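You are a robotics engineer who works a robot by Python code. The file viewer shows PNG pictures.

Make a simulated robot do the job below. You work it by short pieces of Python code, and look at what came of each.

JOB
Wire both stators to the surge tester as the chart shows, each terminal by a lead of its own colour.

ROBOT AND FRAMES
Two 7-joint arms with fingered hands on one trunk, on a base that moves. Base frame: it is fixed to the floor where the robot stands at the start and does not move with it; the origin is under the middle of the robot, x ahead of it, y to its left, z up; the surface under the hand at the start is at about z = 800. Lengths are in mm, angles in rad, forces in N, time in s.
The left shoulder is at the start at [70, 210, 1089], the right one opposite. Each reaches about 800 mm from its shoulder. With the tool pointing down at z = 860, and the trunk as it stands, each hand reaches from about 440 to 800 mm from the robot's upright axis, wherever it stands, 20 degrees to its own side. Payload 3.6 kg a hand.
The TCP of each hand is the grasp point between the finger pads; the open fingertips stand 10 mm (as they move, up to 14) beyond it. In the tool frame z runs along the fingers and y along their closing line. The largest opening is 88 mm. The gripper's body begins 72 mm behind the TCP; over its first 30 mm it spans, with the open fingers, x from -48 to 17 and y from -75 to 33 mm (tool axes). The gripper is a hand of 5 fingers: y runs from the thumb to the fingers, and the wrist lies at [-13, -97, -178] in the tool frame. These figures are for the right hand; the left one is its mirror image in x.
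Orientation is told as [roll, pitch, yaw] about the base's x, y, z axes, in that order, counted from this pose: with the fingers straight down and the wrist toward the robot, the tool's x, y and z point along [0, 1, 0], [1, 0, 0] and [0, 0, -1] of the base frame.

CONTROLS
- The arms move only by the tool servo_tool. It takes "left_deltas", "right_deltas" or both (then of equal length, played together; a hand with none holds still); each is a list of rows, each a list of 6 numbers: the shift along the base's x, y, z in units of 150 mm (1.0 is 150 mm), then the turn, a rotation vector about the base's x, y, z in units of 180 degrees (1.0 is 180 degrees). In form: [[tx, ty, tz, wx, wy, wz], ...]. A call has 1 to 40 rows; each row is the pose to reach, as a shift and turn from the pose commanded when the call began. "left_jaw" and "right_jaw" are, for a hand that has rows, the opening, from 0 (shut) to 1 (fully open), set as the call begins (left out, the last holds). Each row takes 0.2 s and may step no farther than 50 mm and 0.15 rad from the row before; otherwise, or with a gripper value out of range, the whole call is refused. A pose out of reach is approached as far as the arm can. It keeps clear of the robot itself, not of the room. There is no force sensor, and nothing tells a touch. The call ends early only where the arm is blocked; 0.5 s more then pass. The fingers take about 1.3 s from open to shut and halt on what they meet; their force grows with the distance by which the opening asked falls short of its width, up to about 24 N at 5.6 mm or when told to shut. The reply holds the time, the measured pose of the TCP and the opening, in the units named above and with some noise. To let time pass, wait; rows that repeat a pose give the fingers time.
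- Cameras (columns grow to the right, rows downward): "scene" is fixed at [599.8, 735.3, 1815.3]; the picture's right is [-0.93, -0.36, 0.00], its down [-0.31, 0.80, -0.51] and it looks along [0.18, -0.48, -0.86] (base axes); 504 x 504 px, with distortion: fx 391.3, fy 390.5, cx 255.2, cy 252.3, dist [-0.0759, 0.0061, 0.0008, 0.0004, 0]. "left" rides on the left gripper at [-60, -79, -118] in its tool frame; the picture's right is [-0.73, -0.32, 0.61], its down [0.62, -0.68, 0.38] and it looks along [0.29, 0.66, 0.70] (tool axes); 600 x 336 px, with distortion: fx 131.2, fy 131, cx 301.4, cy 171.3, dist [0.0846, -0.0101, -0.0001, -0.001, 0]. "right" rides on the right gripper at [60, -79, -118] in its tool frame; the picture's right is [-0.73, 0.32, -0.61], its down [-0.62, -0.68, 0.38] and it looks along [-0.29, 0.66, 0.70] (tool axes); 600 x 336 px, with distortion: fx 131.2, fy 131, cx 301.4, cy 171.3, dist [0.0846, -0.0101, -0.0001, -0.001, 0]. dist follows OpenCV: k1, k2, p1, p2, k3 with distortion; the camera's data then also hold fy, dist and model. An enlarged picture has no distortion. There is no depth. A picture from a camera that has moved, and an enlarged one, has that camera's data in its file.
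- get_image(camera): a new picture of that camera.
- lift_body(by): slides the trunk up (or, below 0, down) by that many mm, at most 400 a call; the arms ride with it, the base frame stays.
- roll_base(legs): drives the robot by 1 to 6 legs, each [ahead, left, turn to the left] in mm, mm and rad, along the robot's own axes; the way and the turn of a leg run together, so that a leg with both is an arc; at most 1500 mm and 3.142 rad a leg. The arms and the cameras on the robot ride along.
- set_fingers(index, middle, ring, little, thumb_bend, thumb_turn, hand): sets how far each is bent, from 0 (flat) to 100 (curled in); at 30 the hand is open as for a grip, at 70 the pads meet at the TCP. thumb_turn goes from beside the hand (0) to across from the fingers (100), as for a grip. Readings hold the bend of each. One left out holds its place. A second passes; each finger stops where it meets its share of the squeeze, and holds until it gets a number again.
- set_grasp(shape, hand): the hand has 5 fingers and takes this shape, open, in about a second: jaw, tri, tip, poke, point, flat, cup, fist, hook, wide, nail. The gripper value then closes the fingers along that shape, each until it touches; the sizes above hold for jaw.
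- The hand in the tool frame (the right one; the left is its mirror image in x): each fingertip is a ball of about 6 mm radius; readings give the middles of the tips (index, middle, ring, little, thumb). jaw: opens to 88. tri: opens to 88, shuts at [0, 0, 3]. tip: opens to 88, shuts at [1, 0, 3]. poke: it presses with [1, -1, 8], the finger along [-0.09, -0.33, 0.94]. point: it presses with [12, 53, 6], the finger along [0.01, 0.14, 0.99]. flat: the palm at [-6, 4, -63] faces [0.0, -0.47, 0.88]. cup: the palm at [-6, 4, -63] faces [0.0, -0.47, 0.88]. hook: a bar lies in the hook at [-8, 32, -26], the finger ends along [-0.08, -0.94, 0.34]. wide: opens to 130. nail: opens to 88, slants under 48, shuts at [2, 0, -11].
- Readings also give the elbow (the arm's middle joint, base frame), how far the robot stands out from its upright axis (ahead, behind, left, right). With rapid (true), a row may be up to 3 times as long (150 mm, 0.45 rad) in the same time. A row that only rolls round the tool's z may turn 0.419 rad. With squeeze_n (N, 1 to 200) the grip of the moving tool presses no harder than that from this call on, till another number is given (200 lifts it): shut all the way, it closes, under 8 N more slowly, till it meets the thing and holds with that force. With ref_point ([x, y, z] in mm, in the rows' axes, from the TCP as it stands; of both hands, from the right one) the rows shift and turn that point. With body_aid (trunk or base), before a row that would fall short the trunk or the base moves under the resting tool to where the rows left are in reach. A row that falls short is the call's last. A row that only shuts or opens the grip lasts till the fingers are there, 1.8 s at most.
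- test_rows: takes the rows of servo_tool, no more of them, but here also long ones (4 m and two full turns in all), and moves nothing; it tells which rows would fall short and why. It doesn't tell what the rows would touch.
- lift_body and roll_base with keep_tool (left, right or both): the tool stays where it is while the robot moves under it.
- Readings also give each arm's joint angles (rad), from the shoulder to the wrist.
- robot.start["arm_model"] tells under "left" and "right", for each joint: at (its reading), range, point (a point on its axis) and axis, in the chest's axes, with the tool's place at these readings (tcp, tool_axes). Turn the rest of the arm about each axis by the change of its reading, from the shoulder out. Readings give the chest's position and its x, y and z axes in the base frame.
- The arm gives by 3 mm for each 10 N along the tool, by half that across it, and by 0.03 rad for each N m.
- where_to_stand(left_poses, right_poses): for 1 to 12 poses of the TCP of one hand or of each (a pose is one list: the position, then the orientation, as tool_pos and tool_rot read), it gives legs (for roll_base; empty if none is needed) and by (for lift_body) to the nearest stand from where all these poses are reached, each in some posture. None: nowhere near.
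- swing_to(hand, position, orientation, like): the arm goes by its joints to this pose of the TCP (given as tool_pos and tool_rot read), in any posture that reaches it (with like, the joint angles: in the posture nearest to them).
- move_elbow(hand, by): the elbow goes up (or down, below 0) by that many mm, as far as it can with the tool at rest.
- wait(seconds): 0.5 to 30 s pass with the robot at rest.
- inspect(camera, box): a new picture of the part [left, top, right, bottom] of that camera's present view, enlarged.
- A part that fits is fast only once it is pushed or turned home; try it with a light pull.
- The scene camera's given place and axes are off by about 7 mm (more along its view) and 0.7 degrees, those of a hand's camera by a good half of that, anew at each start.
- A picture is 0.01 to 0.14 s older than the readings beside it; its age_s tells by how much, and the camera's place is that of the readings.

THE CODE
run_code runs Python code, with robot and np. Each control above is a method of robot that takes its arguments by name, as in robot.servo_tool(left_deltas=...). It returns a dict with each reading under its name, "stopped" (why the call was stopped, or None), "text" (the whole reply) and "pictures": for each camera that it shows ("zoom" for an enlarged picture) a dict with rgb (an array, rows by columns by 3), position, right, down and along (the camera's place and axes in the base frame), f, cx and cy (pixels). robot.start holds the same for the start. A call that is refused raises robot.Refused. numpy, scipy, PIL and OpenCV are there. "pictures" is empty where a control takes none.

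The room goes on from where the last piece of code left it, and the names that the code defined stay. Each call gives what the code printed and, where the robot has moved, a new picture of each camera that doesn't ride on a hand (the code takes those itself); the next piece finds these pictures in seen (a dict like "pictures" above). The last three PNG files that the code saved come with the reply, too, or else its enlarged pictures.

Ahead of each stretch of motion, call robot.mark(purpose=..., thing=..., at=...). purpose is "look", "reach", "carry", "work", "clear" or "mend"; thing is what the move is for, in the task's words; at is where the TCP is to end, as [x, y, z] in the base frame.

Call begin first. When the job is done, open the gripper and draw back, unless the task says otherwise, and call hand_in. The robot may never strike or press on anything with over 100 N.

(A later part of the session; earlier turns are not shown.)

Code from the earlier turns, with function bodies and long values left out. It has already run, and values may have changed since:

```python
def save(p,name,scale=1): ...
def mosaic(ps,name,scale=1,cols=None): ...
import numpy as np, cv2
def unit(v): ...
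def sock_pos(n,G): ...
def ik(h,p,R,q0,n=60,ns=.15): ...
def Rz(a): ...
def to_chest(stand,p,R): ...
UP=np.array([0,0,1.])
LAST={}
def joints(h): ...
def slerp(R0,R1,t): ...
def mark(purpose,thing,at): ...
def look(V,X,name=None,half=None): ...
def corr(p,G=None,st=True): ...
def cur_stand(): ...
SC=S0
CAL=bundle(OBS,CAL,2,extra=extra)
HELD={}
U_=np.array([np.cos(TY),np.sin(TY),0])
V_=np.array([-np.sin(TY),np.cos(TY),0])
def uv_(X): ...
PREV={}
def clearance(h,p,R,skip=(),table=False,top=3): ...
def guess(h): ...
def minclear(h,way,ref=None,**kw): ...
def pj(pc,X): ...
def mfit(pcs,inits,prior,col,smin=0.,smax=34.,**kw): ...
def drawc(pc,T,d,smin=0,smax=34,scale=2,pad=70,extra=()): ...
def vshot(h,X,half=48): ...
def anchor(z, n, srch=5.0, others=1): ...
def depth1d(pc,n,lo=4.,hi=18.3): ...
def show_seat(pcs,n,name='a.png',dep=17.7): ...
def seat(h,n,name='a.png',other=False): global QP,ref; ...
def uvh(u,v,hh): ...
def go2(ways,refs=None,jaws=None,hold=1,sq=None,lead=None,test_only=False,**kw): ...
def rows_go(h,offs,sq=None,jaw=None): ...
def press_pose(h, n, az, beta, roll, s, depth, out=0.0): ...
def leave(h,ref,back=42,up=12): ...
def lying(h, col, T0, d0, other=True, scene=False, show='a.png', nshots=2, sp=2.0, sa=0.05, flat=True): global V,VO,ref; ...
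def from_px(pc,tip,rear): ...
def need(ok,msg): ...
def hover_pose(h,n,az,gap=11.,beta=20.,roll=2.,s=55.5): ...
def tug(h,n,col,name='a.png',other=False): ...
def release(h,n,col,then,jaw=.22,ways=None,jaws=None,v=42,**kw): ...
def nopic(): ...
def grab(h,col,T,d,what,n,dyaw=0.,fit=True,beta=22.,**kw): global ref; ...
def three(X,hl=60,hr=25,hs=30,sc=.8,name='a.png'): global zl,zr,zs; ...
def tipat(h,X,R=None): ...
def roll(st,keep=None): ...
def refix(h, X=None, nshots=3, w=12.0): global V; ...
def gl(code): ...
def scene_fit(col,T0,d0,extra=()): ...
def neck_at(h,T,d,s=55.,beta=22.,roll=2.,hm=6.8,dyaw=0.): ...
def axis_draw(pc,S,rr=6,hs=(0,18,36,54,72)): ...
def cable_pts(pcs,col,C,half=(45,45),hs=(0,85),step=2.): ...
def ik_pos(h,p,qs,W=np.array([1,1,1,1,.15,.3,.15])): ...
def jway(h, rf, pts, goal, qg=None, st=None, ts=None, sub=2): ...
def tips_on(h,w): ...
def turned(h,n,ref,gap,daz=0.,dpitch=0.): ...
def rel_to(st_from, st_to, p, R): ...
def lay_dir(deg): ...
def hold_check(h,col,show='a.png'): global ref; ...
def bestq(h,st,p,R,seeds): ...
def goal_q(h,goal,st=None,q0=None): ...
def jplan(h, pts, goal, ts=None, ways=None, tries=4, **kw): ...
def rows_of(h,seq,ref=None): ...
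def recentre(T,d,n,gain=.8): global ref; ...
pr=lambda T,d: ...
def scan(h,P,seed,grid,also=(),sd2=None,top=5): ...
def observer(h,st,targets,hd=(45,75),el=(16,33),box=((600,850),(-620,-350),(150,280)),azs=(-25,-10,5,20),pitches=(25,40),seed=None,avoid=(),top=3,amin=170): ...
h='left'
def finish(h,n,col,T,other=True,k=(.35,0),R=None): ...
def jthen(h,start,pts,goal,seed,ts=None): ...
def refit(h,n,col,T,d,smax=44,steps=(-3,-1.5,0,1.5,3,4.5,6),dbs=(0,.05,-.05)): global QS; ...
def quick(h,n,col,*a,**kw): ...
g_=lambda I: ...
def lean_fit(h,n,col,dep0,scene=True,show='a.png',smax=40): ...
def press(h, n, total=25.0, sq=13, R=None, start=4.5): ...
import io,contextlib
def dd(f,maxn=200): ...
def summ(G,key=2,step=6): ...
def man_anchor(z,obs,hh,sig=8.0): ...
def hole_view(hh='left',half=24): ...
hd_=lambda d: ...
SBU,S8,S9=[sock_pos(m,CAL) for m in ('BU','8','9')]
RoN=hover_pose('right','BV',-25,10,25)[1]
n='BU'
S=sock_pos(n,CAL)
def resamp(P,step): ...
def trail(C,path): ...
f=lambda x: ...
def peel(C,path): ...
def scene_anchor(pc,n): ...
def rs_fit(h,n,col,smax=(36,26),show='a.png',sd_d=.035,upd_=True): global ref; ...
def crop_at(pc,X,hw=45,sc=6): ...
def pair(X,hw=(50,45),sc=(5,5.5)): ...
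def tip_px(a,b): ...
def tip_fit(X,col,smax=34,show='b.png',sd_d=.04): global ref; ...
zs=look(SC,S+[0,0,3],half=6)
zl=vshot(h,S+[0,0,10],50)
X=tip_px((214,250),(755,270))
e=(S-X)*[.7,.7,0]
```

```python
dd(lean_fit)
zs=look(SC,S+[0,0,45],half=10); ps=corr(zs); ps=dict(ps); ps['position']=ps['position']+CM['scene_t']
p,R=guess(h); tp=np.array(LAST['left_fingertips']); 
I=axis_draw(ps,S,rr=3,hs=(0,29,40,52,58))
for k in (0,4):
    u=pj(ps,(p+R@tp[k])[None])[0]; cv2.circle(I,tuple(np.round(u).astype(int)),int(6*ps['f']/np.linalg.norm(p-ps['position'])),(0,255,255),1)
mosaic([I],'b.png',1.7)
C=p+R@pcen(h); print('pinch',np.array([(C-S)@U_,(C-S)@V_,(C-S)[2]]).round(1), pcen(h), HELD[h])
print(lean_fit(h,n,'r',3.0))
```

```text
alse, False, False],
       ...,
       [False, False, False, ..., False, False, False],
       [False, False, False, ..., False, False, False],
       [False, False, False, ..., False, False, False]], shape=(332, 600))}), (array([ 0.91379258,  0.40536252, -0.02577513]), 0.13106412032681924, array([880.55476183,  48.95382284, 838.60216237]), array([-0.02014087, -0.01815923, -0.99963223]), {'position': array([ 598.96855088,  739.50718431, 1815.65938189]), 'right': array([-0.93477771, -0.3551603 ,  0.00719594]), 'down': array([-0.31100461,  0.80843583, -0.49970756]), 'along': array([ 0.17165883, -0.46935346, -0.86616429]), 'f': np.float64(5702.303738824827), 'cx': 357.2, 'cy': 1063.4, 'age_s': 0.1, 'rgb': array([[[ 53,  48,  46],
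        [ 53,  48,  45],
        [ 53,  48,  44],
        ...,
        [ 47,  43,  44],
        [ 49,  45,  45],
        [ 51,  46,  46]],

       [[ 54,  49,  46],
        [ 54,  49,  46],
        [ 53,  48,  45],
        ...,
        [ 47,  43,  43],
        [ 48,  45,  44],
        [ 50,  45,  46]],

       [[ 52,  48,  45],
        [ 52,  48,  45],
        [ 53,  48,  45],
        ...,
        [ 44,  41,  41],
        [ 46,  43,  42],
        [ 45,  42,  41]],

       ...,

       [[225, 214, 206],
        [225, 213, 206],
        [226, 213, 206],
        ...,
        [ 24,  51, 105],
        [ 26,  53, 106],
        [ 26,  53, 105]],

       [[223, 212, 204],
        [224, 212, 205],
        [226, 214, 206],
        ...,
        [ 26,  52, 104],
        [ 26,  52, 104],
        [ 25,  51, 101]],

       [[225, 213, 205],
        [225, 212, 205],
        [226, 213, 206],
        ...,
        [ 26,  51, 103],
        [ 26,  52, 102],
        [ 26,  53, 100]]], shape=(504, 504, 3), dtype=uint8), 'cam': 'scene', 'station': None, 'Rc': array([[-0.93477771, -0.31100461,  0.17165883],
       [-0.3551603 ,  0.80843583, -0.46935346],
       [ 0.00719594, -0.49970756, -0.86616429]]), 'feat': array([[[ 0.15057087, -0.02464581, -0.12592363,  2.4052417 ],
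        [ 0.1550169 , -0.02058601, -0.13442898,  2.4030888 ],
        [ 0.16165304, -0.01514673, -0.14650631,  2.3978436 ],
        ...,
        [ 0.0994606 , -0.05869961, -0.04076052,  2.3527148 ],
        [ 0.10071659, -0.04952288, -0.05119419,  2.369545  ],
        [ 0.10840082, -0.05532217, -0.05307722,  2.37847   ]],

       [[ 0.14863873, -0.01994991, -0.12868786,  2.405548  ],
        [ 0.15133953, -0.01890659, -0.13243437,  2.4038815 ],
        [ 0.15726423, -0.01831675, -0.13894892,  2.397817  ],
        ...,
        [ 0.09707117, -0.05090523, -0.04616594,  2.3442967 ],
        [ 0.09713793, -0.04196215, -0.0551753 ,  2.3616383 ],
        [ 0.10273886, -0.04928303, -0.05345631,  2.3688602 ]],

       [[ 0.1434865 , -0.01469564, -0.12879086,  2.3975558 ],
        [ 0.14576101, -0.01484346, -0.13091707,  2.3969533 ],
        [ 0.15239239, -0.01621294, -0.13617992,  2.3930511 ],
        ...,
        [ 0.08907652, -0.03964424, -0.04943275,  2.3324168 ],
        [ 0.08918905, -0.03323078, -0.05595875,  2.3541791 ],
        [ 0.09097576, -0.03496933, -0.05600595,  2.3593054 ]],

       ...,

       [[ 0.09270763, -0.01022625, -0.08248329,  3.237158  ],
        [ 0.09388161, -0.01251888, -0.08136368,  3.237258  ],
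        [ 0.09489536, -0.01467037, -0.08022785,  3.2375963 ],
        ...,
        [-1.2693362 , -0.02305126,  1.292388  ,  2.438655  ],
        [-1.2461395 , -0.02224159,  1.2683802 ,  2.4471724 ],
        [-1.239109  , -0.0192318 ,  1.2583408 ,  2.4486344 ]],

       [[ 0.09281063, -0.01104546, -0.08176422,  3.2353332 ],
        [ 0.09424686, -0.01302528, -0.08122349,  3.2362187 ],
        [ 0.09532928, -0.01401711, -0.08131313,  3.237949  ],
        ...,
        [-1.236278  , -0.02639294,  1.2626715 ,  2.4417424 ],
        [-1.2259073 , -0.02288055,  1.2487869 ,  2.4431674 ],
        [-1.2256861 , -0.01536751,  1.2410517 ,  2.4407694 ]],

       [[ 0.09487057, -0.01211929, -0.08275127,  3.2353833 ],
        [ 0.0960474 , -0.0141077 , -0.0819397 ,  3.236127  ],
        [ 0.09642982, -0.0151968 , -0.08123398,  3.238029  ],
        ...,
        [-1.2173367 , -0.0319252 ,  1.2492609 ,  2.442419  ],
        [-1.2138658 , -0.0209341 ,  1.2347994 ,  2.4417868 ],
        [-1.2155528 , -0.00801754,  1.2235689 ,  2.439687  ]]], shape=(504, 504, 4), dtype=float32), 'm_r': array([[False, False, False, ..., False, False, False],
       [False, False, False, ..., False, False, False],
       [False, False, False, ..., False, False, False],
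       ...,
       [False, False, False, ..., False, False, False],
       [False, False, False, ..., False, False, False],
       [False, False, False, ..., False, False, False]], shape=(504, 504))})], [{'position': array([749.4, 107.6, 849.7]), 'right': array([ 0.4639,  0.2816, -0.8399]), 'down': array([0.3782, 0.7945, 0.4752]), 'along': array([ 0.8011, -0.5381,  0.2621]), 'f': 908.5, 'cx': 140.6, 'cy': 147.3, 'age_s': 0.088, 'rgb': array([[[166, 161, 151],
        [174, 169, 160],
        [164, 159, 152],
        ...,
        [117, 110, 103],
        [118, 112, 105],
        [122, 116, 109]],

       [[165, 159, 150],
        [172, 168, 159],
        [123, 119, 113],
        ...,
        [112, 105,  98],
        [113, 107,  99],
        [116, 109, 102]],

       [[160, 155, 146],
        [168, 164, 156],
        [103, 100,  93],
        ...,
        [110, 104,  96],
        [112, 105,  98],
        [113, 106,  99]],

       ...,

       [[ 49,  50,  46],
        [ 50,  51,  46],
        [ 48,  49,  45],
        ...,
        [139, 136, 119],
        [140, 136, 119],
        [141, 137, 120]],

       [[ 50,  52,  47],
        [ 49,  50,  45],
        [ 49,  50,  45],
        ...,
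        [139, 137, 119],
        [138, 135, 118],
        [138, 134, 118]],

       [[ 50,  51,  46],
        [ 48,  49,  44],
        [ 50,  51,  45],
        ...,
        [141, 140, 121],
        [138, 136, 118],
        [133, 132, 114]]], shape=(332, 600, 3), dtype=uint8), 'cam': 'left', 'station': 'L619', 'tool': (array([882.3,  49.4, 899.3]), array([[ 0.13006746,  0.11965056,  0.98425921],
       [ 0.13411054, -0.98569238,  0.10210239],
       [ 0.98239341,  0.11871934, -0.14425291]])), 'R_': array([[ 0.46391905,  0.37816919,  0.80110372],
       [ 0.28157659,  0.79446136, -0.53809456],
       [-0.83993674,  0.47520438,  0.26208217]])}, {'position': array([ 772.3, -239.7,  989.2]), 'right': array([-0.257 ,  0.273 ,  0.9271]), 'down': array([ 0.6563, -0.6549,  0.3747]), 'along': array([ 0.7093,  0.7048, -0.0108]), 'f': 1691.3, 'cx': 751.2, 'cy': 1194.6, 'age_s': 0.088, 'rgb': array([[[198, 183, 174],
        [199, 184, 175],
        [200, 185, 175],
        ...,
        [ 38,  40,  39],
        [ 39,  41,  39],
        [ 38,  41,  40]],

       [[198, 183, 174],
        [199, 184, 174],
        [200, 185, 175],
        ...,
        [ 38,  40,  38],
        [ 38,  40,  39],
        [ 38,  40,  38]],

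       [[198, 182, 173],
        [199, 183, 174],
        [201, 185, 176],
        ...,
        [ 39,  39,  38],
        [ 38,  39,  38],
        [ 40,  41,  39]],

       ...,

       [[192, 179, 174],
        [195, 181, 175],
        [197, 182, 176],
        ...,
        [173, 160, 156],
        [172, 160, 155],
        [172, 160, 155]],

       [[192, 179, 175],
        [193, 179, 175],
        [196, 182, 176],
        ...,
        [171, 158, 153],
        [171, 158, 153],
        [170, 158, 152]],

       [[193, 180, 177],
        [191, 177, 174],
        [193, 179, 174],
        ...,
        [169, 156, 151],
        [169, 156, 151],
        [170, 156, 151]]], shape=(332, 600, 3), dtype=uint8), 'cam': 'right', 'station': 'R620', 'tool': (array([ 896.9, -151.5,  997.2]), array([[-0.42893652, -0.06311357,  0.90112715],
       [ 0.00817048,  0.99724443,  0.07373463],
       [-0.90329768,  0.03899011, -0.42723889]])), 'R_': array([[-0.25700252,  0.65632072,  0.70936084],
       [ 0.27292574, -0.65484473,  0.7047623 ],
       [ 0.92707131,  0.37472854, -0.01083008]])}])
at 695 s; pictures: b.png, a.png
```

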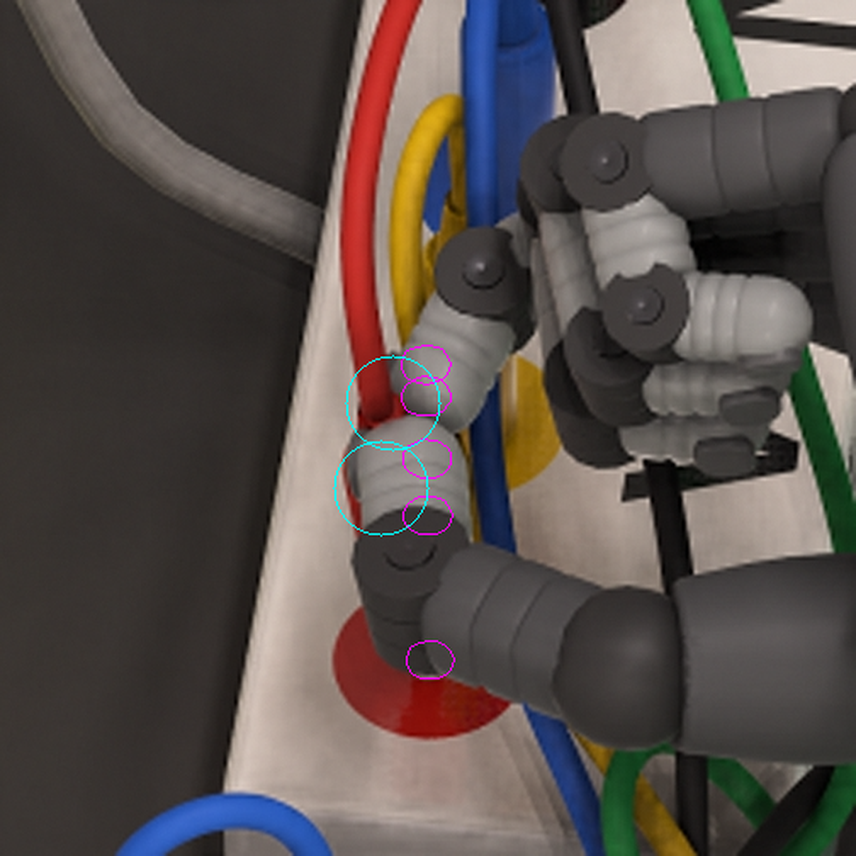

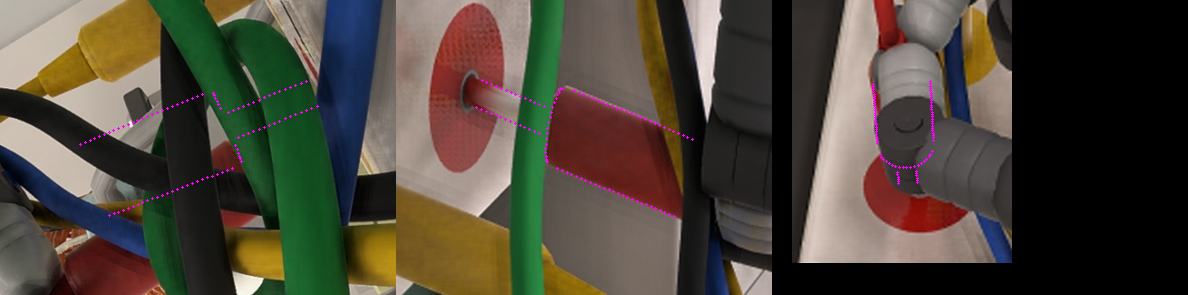

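```python
e=-4.6*U_-5.5*V_
m=rows_go(h,[e*.5+[0,0,-.8],e+[0,0,-2.0]])
def lean_pics(dep):
    zr=vshot('right',S+[0,0,16],30); pr,g1=anchor(zr,n)
    ps=dict(corr(look(SC,S+[0,0,35],half=10))); ps['position']=ps['position']+CM['scene_t']
    pri=lambda T,d: np.r_[((T+(S[2]-1-T[2])/d[2]*d)-S)[:2]/.15,(T[2]-(S[2]-dep))/4,(d@unit((S-pr['position'])*[1,1,0]))/.004]
    T,d,q,sd=mfit([pr],[(S-[0,0,dep+k],-UP) for k in (-2,0,2,4)],pri,CM['col'],dep+1,max(34,dep+20))
    ry=unit((S-pr['position'])*[1,1,0]); pe=np.cross(ry,UP)
    print('  depth %.1f lean across right view %.1f deg (dir u,v %s) q %.2f'%(S[2]-T[2],np.degrees(-d@pe),np.round([pe@U_,pe@V_],2),q[0]),g1)
    mosaic([drawc(pr,T,d,dep,max(34,dep+20),scale=2,pad=60),axis_draw(ps,S,rr=3,hs=(0,50-dep,61-dep))],'a.png',1.2)
CM['col']='r'; lean_pics(5)
```

```text
t 695.9 asked [-3.2 -6.4 -2. ] moved [-0.7 -6.6 -0.7] thumb [-1.5, -9.7, -11.2] gap 12.7 
  depth 4.0 lean across right view 0.3 deg (dir u,v [ 0.83 -0.55]) q 0.75 [('BU', 0.0)]
at 696 s; pictures: scene, a.png
```

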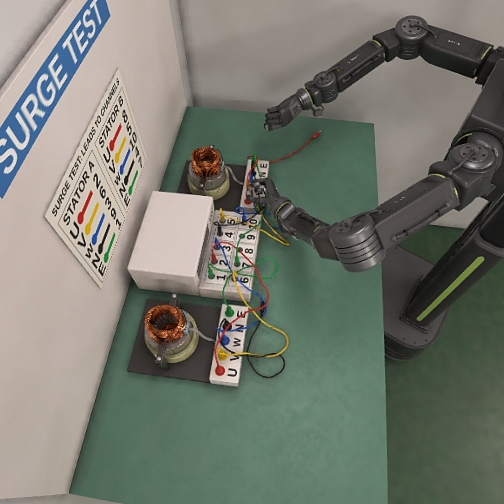

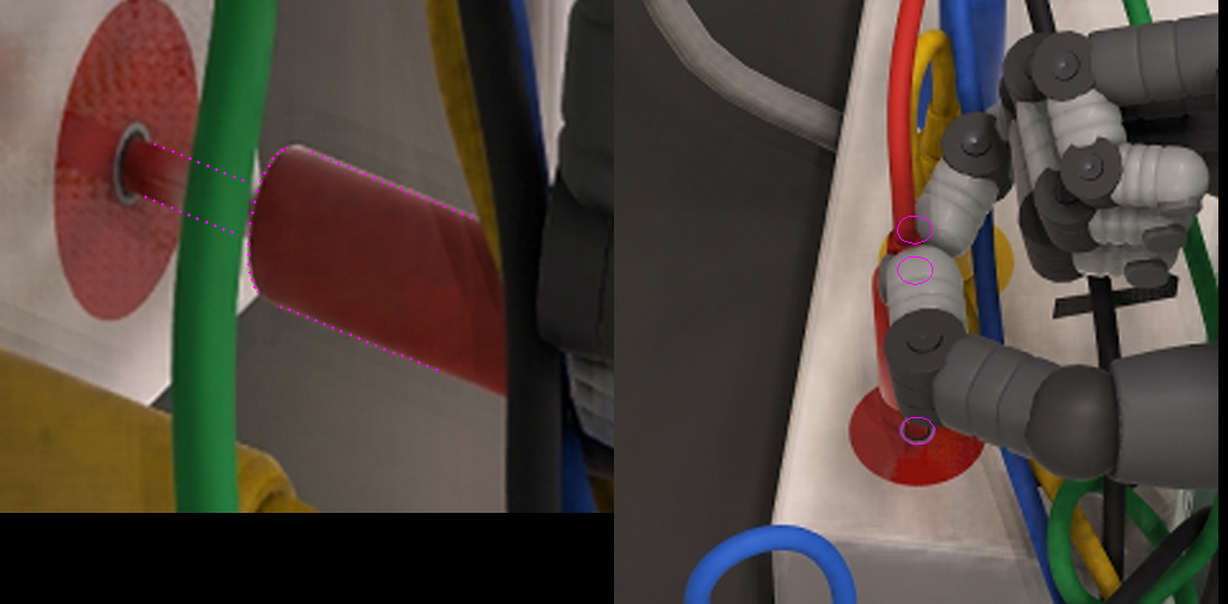

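```python
e=-1.6*U_-1.0*V_
m=rows_go(h,[e+[0,0,-2.2],e+[0,0,-5.5],e+[0,0,-9.0]],sq=13)
sh=9.0+m[2]; print('short',round(sh,1))
if sh<4.2:
    k=12.5
    m=rows_go(h,[[0,0,-.3*k],[0,0,-.65*k],[0,0,-k],[0,0,-k]]); CM['short']=sh+k+m[2]+1.0; print('short',CM['short'])
    D=seat(h,n,other=True); mosaic(show_seat(QP,n,None),'b.png',.9); lean_pics(17)
else: lean_pics(9)
```

```text
t 696.8 asked [-1.3 -1.4 -9. ] moved [-1.5 -2.2 -7.3] thumb [-0.1, -9.3, -9.4] gap 12.3 
short 1.7
  t 697.7 asked [  0.    0.  -12.5] moved [ 0.3 -0.3 -9.8] thumb [2.4, -9.8, -11.3] gap 12.8 
short 5.399999999999977
  depth [[(10.85, 0.92), (13.55, 0.27), (13.85, 0.27)], [(16.1, 3.0), (10.15, 2.34), (17.75, 1.23)]] [[], [('BU', 0.05)]] pinch-socket u,v,z [-2.1 -0.1 35.2] gap 12.8
  depth 20.9 lean across right view -11.8 deg (dir u,v [ 0.83 -0.56]) q 0.24 []
at 698 s; pictures: scene, b.png, a.png
```

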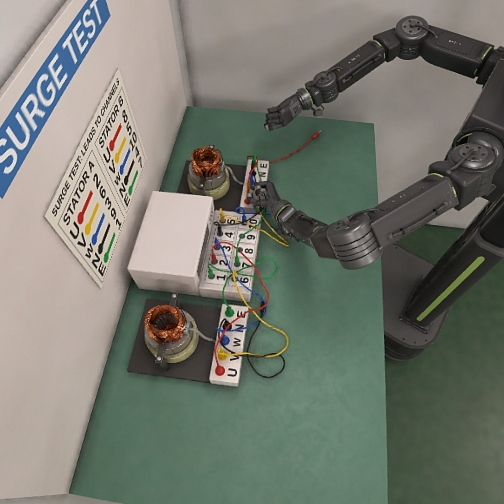

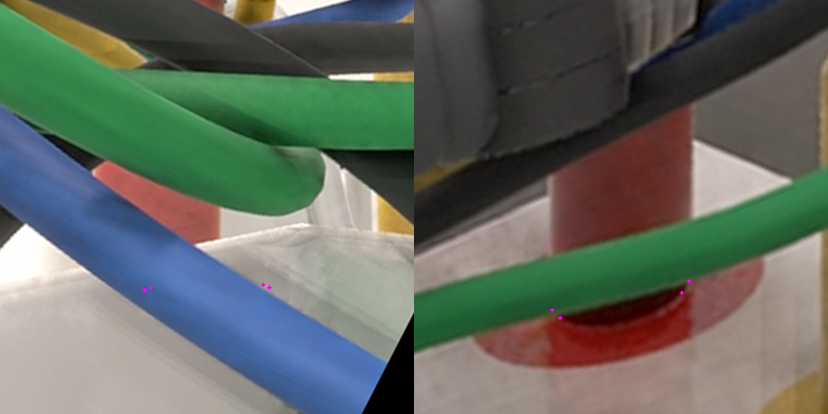

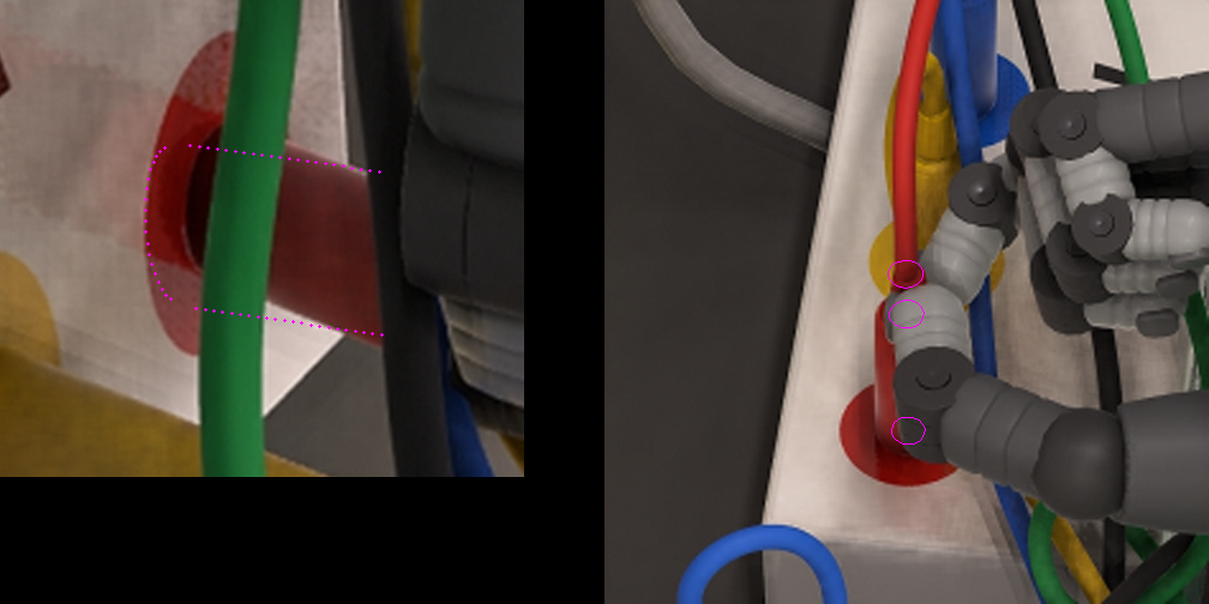

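```python
CM['short']=6.3
tug(h,n,'r',other=True)
zs=look(SC,uvh(790,-380,30),half=55); save(zs,'b.png',1.8); psr=corr(zs)
```

```text
t 698.8 asked [0.  0.  9.3] moved [-1.6  1.7  4.6] thumb [-1.3, -6.8, -12.0] gap 7.1 
  depth [[(15.85, 1.48), (14.2, 1.33), (4.85, 0.42)], [(15.55, 3.17), (9.55, 2.32), (18.2, 1.17)]] [[], []] pinch-socket u,v,z [-2.8  1.5 39.4] gap 7.1
at 699 s; pictures: scene, a.png, b.png
```

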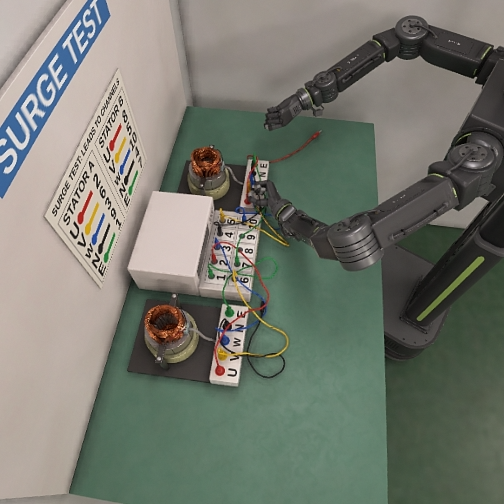

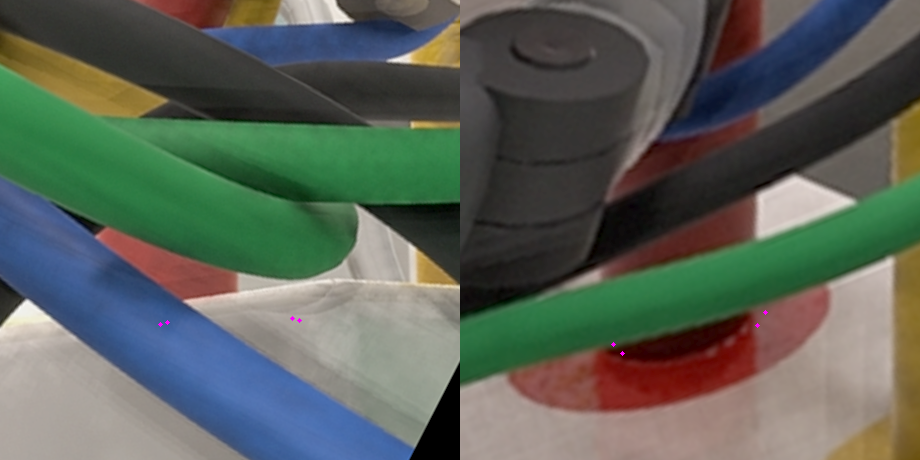

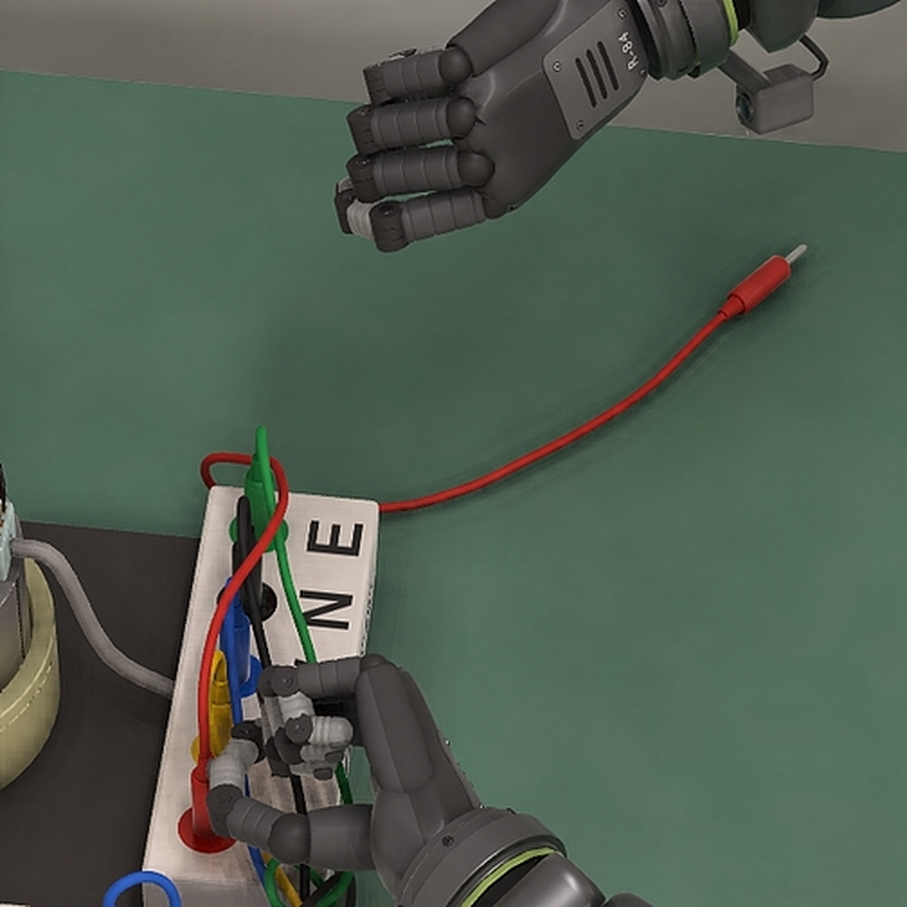

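```python
T0,d0=from_px(psr,np.array((806,246))/1.8,np.array((724,316))/1.8)
T1,d1=scene_fit('r',T0,d0)
st=cur_stand(); ref=guess(h)
pp,Rp=neck_at(h,T1,d1,s=54,beta=22)
for sd_ in ([1.4,.4,-1.7,1.1,2.3,-1,-.8],[1.3,.4,-1.9,1.2,2.0,-.4,0.2],[1.2,.4,-1.8,1.6,.5,-.8,1.7]):
    q_,e_,m_,_=ik(h,*to_chest(st,pp,Rp),np.array(sd_),80); print(q_.round(2),round(e_,2),round(m_,2))
print(joints(h).round(2))
pR=uvh(835,-610,250)
q_,e_,m_,P_=ik('right',*to_chest(st,pR,RoN),joints('right'),80); print(q_.round(2),e_,m_,uv_(np.array([st[0],st[1],st[3]])+Rz(st[2])@P_[3]))
print(uv_(pp),uv_(pp+Rp@np.array([13,-97,-178.])),uv_(pp+Rp@np.array([0,50,-70.])),uv_(pR+RoN@np.array([60,-79,-118.])))
nopic()
```

```text
r [ 643.4 -555.6    6.1] -125.4 [0.82]
[ 1.79 -0.15 -2.57  1.5   2.86  0.44  0.15] 224.66 0.0
[ 1.79 -0.15 -2.57  1.5   2.86  0.44  0.15] 224.66 0.0
[ 1.05  0.34 -1.57  1.42  0.53 -0.73  1.43] 0.0 0.68
[ 1.3   1.18 -2.13  1.71  1.81  0.81 -1.76]
[ 1.73  0.45 -2.05  1.19  0.22  0.07  0.36] 0.0002527833322143395 0.5150141800931789 [ 371.9 -660.5  415.8]
[ 675.1 -513.7   -4.2] [ 637.  -390.1  152.4] [ 729.2 -519.9   62.4] [ 681.8 -625.5  242.7]
at 699 s; pictures: a.png
```

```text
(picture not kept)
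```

```python
sd3=np.array([1.05,.34,-1.57,1.42,.53,-.73,1.43])
lv=leave(h,ref,42,28)
then=jthen(h,lv[-1],[uvh(760,-200,185),uvh(690,-380,150),pp+[0,0,55]],(pp+[0,0,11],Rp),sd3,ts=[.2,.7,.96])
print([uv_(p_).round().tolist() for p_,_ in lv+then])
print([uv_(p_+R_@np.array([-60,-79,-118.])).round().tolist() for p_,R_ in lv+then])
print(minclear(h,lv+then,ref,skip=(n,)))
wr=[(pR,RoN)]
go2({h:lv+then,'right':wr},{h:ref},v=42,w=.13,v0=6,v1=4,test_only=True)
```

```text
goal [ 1.    0.34 -1.47  1.45  0.53 -0.79  1.35] 0.0 0.63
[[872.0, -165.0, 85.0], [831.0, -159.0, 114.0], [796.0, -180.0, 150.0], [760.0, -200.0, 185.0], [725.0, -290.0, 168.0], [690.0, -380.0, 150.0], [683.0, -447.0, 100.0], [675.0, -514.0, 51.0], [675.0, -514.0, 29.0], [675.0, -514.0, 7.0]]
[[756.0, -77.0, 34.0], [716.0, -71.0, 63.0], [679.0, -90.0, 103.0], [648.0, -101.0, 148.0], [633.0, -167.0, 184.0], [609.0, -268.0, 219.0], [603.0, -358.0, 198.0], [598.0, -456.0, 171.0], [599.0, -465.0, 154.0], [600.0, -475.0, 136.0]]
((16.2, 'idip', 'BV', 0), 49)
24 rows every row is in reach {'left': {'err': 231.5, 'margin': 0.0, 'end': 0.0, 'elbow_min': 1123, 'q': [1.83, -0.16, -2.57, 1.53, 2.86, 0.43, 0.19]}, 'right': {'err': 0.0, 'margin': 0.5, 'end': 0.5, 'elbow_min': 1166, 'q': [1.74, 0.44, -2.06, 1.19, 0.33, 0.07, 0.26]}}
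at 699 s; pictures: scene
```

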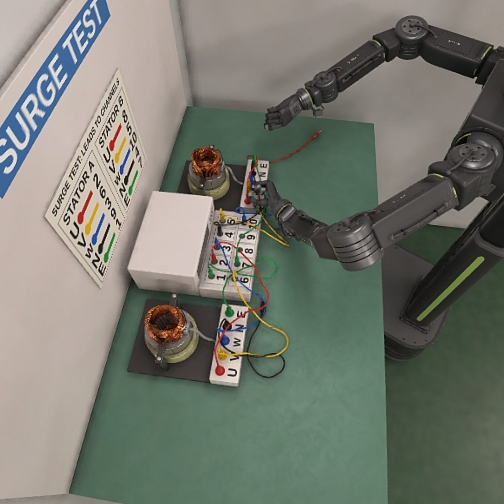

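```python
def dry(ways,refs,**kw):
    f=io.StringIO()
    with contextlib.redirect_stdout(f): go2(ways,refs,test_only=True,**kw)
    return f.getvalue()
cands=[]
for sd_ in (sd3,np.array([1.5,.4,-2.1,1.4,1.1,-.5,1.2]),np.array([.6,.4,-1.0,1.4,.3,-1,1.2])):
  for ts_ in ([.2,.7,.96],[.1,.55,.95],[.35,.8,.98],[.5,.9,1.0]):
    f=io.StringIO()
    with contextlib.redirect_stdout(f): th=jthen(h,lv[-1],[uvh(760,-200,185),uvh(690,-380,150),pp+[0,0,55]],(pp+[0,0,11],Rp),sd_,ts=ts_)
    t=dry({h:lv+th,'right':wr},{h:ref},v=42,w=.13,v0=6,v1=4); print(ts_,t[:150].strip()); cands.append(th)
```

```text
[0.2, 0.7, 0.96] 24 rows every row is in reach {'left': {'err': 231.5, 'margin': 0.0, 'end': 0.0, 'elbow_min': 1123, 'q': [1.83, -0.16, -2.57, 1.53, 2.86, 0.43, 0.19]}
[0.1, 0.55, 0.95] 26 rows every row is in reach {'left': {'err': 231.5, 'margin': 0.0, 'end': 0.0, 'elbow_min': 1123, 'q': [1.83, -0.16, -2.57, 1.53, 2.86, 0.43, 0.19]}
[0.35, 0.8, 0.98] 24 rows every row is in reach {'left': {'err': 231.5, 'margin': 0.0, 'end': 0.0, 'elbow_min': 1123, 'q': [1.83, -0.16, -2.57, 1.53, 2.86, 0.43, 0.19]}
[0.5, 0.9, 1.0] 24 rows every row is in reach {'left': {'err': 231.5, 'margin': 0.0, 'end': 0.0, 'elbow_min': 1123, 'q': [1.83, -0.16, -2.57, 1.53, 2.86, 0.43, 0.19]}
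[0.2, 0.7, 0.96] 25 rows every row is in reach {'left': {'err': 231.5, 'margin': 0.0, 'end': 0.0, 'elbow_min': 1123, 'q': [1.83, -0.16, -2.57, 1.53, 2.86, 0.43, 0.19]}
[0.1, 0.55, 0.95] 26 rows every row is in reach {'left': {'err': 231.5, 'margin': 0.0, 'end': 0.0, 'elbow_min': 1123, 'q': [1.83, -0.16, -2.57, 1.53, 2.86, 0.43, 0.19]}
[0.35, 0.8, 0.98] 24 rows every row is in reach {'left': {'err': 231.5, 'margin': 0.0, 'end': 0.0, 'elbow_min': 1123, 'q': [1.83, -0.16, -2.57, 1.53, 2.86, 0.43, 0.19]}
[0.5, 0.9, 1.0] 25 rows every row is in reach {'left': {'err': 231.5, 'margin': 0.0, 'end': 0.0, 'elbow_min': 1123, 'q': [1.83, -0.16, -2.57, 1.53, 2.86, 0.43, 0.19]}
[0.2, 0.7, 0.96] 24 rows every row is in reach {'left': {'err': 231.5, 'margin': 0.0, 'end': 0.0, 'elbow_min': 1123, 'q': [1.83, -0.16, -2.57, 1.53, 2.86, 0.43, 0.19]}
[0.1, 0.55, 0.95] 25 rows every row is in reach {'left': {'err': 231.5, 'margin': 0.0, 'end': 0.0, 'elbow_min': 1123, 'q': [1.83, -0.16, -2.57, 1.53, 2.86, 0.43, 0.19]}
[0.35, 0.8, 0.98] 23 rows every row is in reach {'left': {'err': 231.5, 'margin': 0.0, 'end': 0.0, 'elbow_min': 1123, 'q': [1.83, -0.16, -2.57, 1.53, 2.86, 0.43, 0.19]}
[0.5, 0.9, 1.0] 23 rows every row is in reach {'left': {'err': 231.5, 'margin': 0.0, 'end': 0.0, 'elbow_min': 1123, 'q': [1.83, -0.16, -2.57, 1.53, 2.86, 0.43, 0.19]}
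at 699 s; pictures: scene
```

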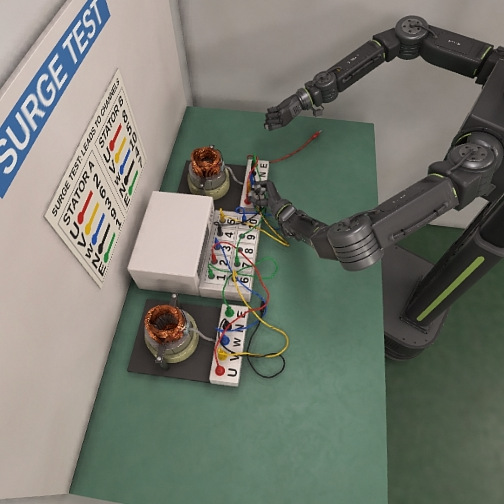

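```python
then=jthen(h,lv[-1],[uvh(760,-200,185),uvh(690,-380,160)],(pp+[0,0,45],Rp),sd3,ts=[.25,.8])
r=release(h,n,'r',then,jaw=.22,ways={'right':wr})
if r:
    mark('reach',"red lead's second plug",pp)
    T,d=lying(h,'r',T1,d1,other=False,sp=3.0)
    zr=vshot('right',S+[0,0,16],22); pr,g1=anchor(zr,n); print(g1,depth1d(pr,n))
    mosaic(show_seat([pr],n,None),'b.png',1.0)
```

```text
goal [ 1.08  0.37 -1.49  1.53  0.59 -0.84  1.37] 0.0 0.57
  t 699.7 asked [ 0.   0.  -1.5] moved [ 0.4 -0.   0. ] thumb [-2.3, -16.7, -10.1] gap 32.8 
24 rows left t 707.5 off [-0.3  0.  -0.6] q [ 0.63  0.19 -0.85  1.56  0.38 -1.1   0.87] gap 31.8 
24 rows right t 707.5 off [-0.2 -0.2 -0.3] q [ 1.75  0.45 -2.06  1.21  0.3   0.07  0.28] gap 31.0 
  NO FIX for L627
  NO FIX for L627
  plug [ 644.6 -556.6    6.4] yaw -125.4 slope -0.1 moved [ 1.4 -0.7  0.3] q [0.42] fix [] [0. 0. 0.]
[] [(17.95, 1.13), (16.8, 0.09), (17.15, 0.08)]
at 708 s; pictures: scene, a.png, b.png
```

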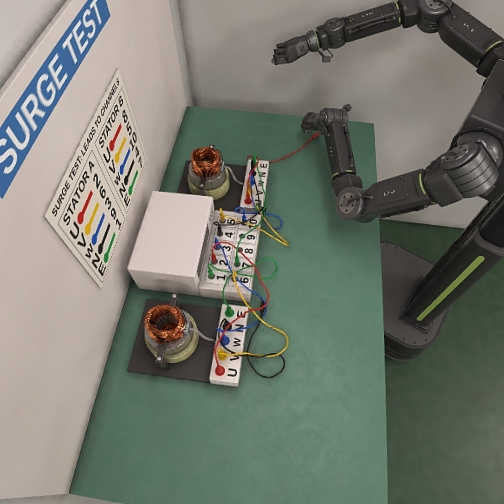

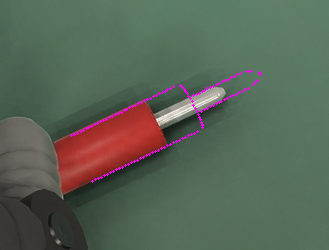

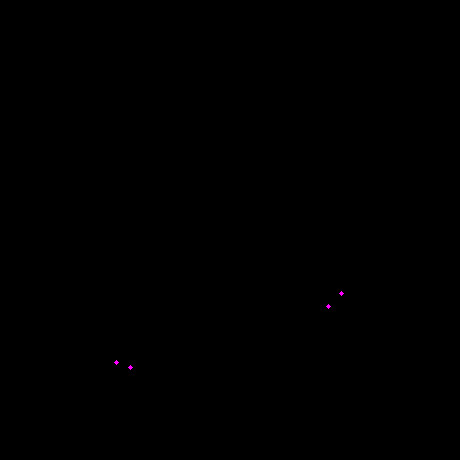

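```python
T,d=lying(h,'r',T-9*d,d,other=False,sp=1.5)
need(CM['q'][0]>.5,'fit')
pp,Rp=neck_at(h,T,d,s=54,beta=22)
go2({h:[(pp+[0,0,11],Rp)]},{h:ref},v=14,v0=6,acc=6,v1=3)
T,d=lying(h,'r',T,d,other=False)
save(look(SC,uvh(840,-170,50),half=45),'b.png',1.7)
```

```text
NO FIX for L629
  NO FIX for L629
  plug [ 649.9 -548.7    6.9] yaw -125.7 slope 0.5 moved [-0.   0.6  0.5] q [0.72] fix [] [0. 0. 0.]
6 rows left t 709.0 off [-0.4 -1.3 -0.9] q [ 0.6   0.19 -0.85  1.48  0.38 -1.    0.83] gap 31.8 
  NO FIX for L630
  NO FIX for L630
  plug [ 649.2 -549.7    7.4] yaw -125.9 slope 0.8 moved [-0.5 -1.1  0.5] q [0.77] fix [] [0. 0. 0.]
at 709 s; pictures: scene, a.png, b.png
```

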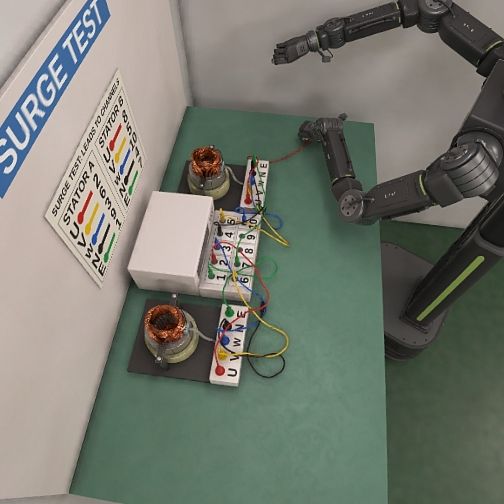

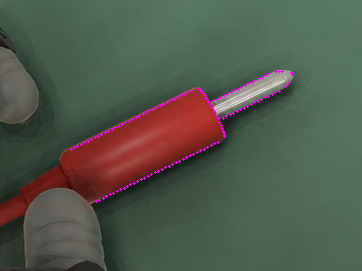

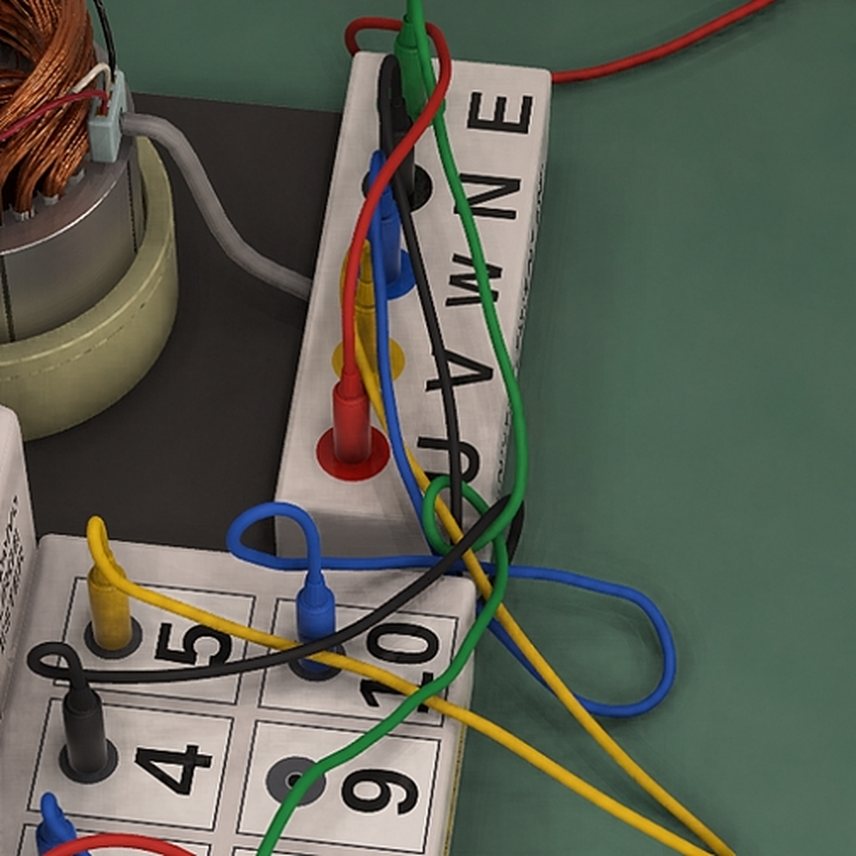

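```python
n='8'; S=sock_pos(n,CAL)
grab(h,'r',T,d,"red lead's second plug",n,fit=False,beta=22)
```

```text
4 rows left t 709.9 off [-0.6  1.   0.2] q [ 0.58  0.2  -0.86  1.47  0.37 -0.96  0.83] gap 30.8 
  t 711.5 asked [0. 0. 0.] moved [ 0.   0.3 -2.1] thumb [-2.8, -11.2, -11.8] gap 15.9 
  t 712.6 asked [ 0  0 23] moved [ 0.6  0.2 23.7] thumb [-0.8, -9.2, -11.6] gap 13.3 
  lifted {'beta': 12.9, 'skew': -10.2, 's': 55.6, 'out': 0.7, 'y': -3.0, 'gap': 13.3} [0.81]
at 713 s; pictures: scene, a.png
```

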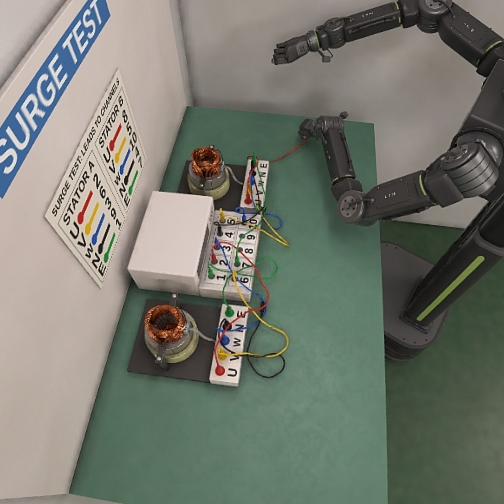

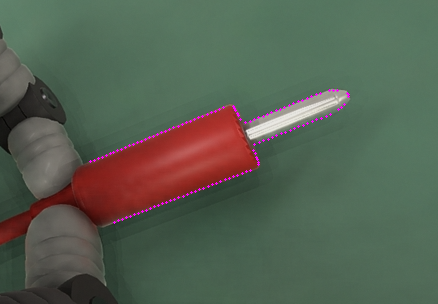

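```python
ph,Rh=hover_pose(h,n,3,13,10)
pre=ph-50*U_+[0,0,60]
ph9,Rh9=hover_pose(h,'9',3,13,10)
avoid=[ph9,ph9+Rh9@np.array([13,-97,-178.]),ph9+Rh9@np.array([0,40,-60.]),ph9+Rh9@np.array([0,40,-60.])-50*U_+[0,0,60]]
got=observer('right',st,[S+[0,0,10],S9+[0,0,10]],hd=(46,70),el=(22,32),box=((720,860),(-340,-180),(220,300)),avoid=avoid,amin=150,top=4)
for az in (-3,3,9):
    a=press_pose(h,n,az,8,2,55.5,18); print(az,clearance(h,a[0],a[1],skip=(n,)))
w=jplan(h,[uvh(665,-340,75),uvh(690,-100,140),uvh(740,30,175)],(pre,Rh),ts=[.3,.7,.92])
print(tips_on(h,w))
for p_,R_ in w: print(uv_(p_).round(), uv_(p_+R_@np.array([13,-97,-178.])).round(), uv_(p_+R_@np.array([-60,-79,-118.])).round())
for ex in ([],[(ph+[0,0,55],Rh),(ph,Rh),(ph-[0,0,35],Rh)]): print(dry({h:w+ex},{h:ref},v=28,w=.11,v0=7,acc=8,v1=3))
```

```text
(np.int64(800), np.int64(-220), np.int64(260), -10, 25) ['d407 hd55 el27', 'd374 hd51 el29'] 0.33 elbow [ 460. -526.  388.]
   (np.int64(800), np.int64(-260), np.int64(220), -25, 40) ['d410 hd55 el26', 'd377 hd50 el28'] 0.31 elbow [ 461. -522.  396.]
   (np.int64(800), np.int64(-260), np.int64(260), -25, 25) ['d412 hd54 el26', 'd380 hd49 el29'] 0.34 elbow [ 459. -529.  379.]
   (np.int64(840), np.int64(-260), np.int64(260), -10, 25) ['d419 hd64 el26', 'd383 hd60 el28'] 0.33 elbow [ 459. -526.  405.]
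-3 [(8.7, 'tip_', '7'), (9.2, 'tip_', '7'), (10.1, 'tmcp', '7')]
3 [(9.4, 'tip_', '7'), (10.0, 'tip_', '7'), (14.4, 'tmcp', '7')]
9 [(10.6, 'tip_', '7'), (11.3, 'tip_', '7'), (18.6, 'tmcp', '7')]
  plan 25 rows, goal [ 0.6   1.86 -1.36  2.02 -1.52 -0.65  1.59] margin 0.02 0.5 clear (93.8, 'tip_', '7', 54)
[[626.0, -454.0, 50.0], [617.0, -368.0, 63.0], [635.0, -242.0, 76.0], [657.0, -110.0, 95.0], [689.0, -36.0, 107.0], [720.0, 39.0, 122.0], [768.0, 36.0, 128.0], [816.0, 33.0, 135.0]]
[ 674. -423.   47.] [ 590. -294.  180.] [ 560. -377.  141.]
[ 665. -340.   75.] [ 556. -208.  185.] [ 533. -287.  135.]
[ 678. -220.  108.] [543. -98. 198.] [ 535. -166.  131.]
[ 690. -100.  140.] [537.   4. 225.] [546. -44. 142.]
[715. -35. 158.] [551.  55. 236.] [572.  22. 148.]
[740.  30. 175.] [568. 109. 248.] [600.  91. 159.]
[782.  26. 183.] [607. 112. 239.] [647.  94. 153.]
[824.  23. 190.] [646. 112. 231.] [694.  94. 149.]
28 rows left hand would fall short: row 16 (row 16: joint 4 at its end (1 is at the shoulder); short by 9.0 mm and 0.035 rad; another posture of the arm reaches the last pose; with body_aid the robot looks for a place from which the rows are in reach) {'left': {'err': 0.0, 'margin': 0.02, 'end': 0.5, 'elbow_min': 933, 'q': [0.1, 1.92, -1.0, 2.02, -1.43, -0.83, 1.62]}}

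33 rows left hand would fall short: row 16 (row 16: joint 4 at its end (1 is at the shoulder); short by 9.0 mm and 0.035 rad; another posture of the arm reaches the last pose; with body_aid the robot looks for a place from which the rows are in reach) {'left': {'err': 0.0, 'margin': 0.02, 'end': 0.74, 'elbow_min': 933, 'q': [0.03, 1.52, -0.83, 1.63, -1.7, -0.67, 1.7]}}
at 713 s; pictures: scene
```

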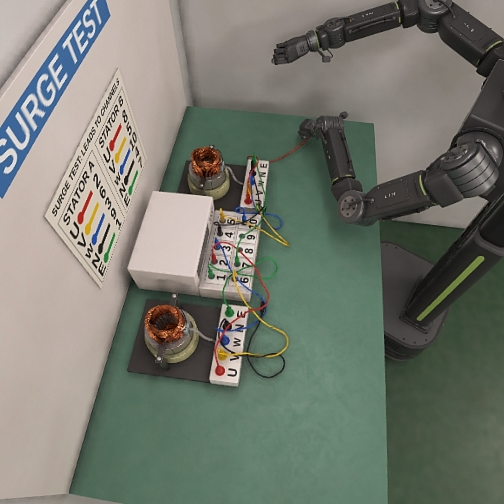

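```python
w=jplan(h,[uvh(700,-340,80),uvh(748,-110,165),uvh(785,25,185)],(pre,Rh),ts=[.3,.7,.92])
print(tips_on(h,w))
po,Ro=got[2]
wr=[(uvh(830,-420,275),slerp(guess('right')[1],Ro,.5)),(po,Ro)]
for ex in ([],[(ph+[0,0,55],Rh),(ph,Rh),(ph-[0,0,35],Rh)]): print(dry({h:w+ex},{h:ref},v=28,w=.11,v0=7,acc=8,v1=3))
print(dry({h:w,'right':wr},{h:ref},v=28,w=.11,v0=7,acc=8,v1=3,lead={'right':9}))
```

```text
plan 24 rows, goal [ 0.6   1.86 -1.36  2.02 -1.52 -0.65  1.59] margin 0.14 0.5 clear (93.8, 'tip_', '7', 50)
[[645.0, -456.0, 52.0], [654.0, -371.0, 66.0], [686.0, -250.0, 89.0], [722.0, -123.0, 116.0], [746.0, -46.0, 122.0], [770.0, 32.0, 130.0], [793.0, 33.0, 133.0], [816.0, 33.0, 135.0]]
26 rows every row is in reach {'left': {'err': 0.0, 'margin': 0.14, 'end': 0.5, 'elbow_min': 935, 'q': [0.02, 1.94, -0.95, 2.02, -1.42, -0.86, 1.62]}}

31 rows every row is in reach {'left': {'err': 0.0, 'margin': 0.14, 'end': 0.75, 'elbow_min': 935, 'q': [-0.06, 1.51, -0.73, 1.63, -1.71, -0.66, 1.7]}}

26 rows every row is in reach {'left': {'err': 0.0, 'margin': 0.14, 'end': 0.5, 'elbow_min': 935, 'q': [0.02, 1.94, -0.95, 2.02, -1.42, -0.86, 1.62]}, 'right': {'err': 0.0, 'margin': 0.33, 'end': 0.33, 'elbow_min': 1186, 'q': [1.61, -0.07, -1.74, 1.51, 0.34, -0.82, 0.23]}}
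at 713 s; pictures: scene
```

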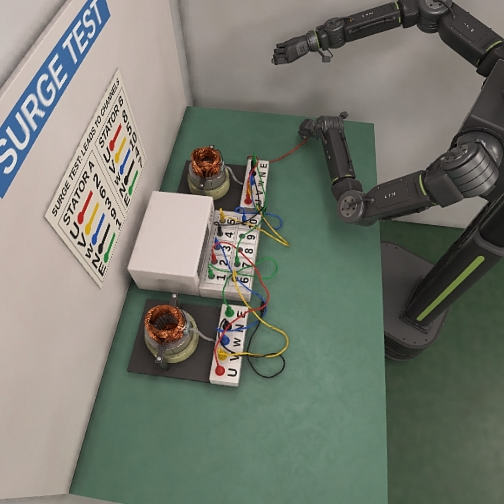

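```python
r=go2({h:w,'right':wr},{h:ref},v=28,w=.11,v0=7,acc=8,v1=3,lead={'right':9})
if r:
    ref=w[-1]; print(uv_(np.array(LAST['left_elbow'])))
    hold_check(h,'r',show='c.png')
    zl=vshot(h,S+[0,0,40],70); zr=vshot('right',S+[0,0,40],36); zs=look(SC,uvh(810,-110,40),half=70)
    for z_,hh in ((zl,'left'),(zr,'right')):
        pc_,g_2=anchor(z_,n,srch=9.0,others=2); print(hh,g_2,CAL['st:'+z_['station']].round(3))
        if g_2: PREV[hh]=CAL['st:'+z_['station']].copy()
    mosaic([axis_draw(corr(zl),S),axis_draw(corr(zr),S)],'a.png',1.6,cols=1); mosaic([axis_draw(corr(zs),S)],'b.png',1.8)
```

```text
26 rows left t 719.0 off [ 0.9 -2.6 -0.5] q [-0.18  2.05 -0.84  2.06 -1.35 -1.    1.65] gap 12.4 
26 rows right t 719.0 off [ 1.2  2.5 -0.2] q [ 1.66 -0.08 -1.76  1.51  0.36 -0.82  0.26] gap 31.0 
[515.9 172.6 492. ]
  hold {'beta': 0.2, 'skew': -13.0, 's': 53.7, 'out': 2.9, 'y': -3.0, 'gap': 12.4} [0.74]
left [('8', 0.01)] [ 5.077  3.173 -2.076  0.001  0.006 -0.002]
right [('8', 0.03), ('9', 0.08)] [ 0.726 -0.272 -0.811 -0.001  0.    -0.   ]
at 719 s; pictures: scene, c.png, a.png, b.png
```

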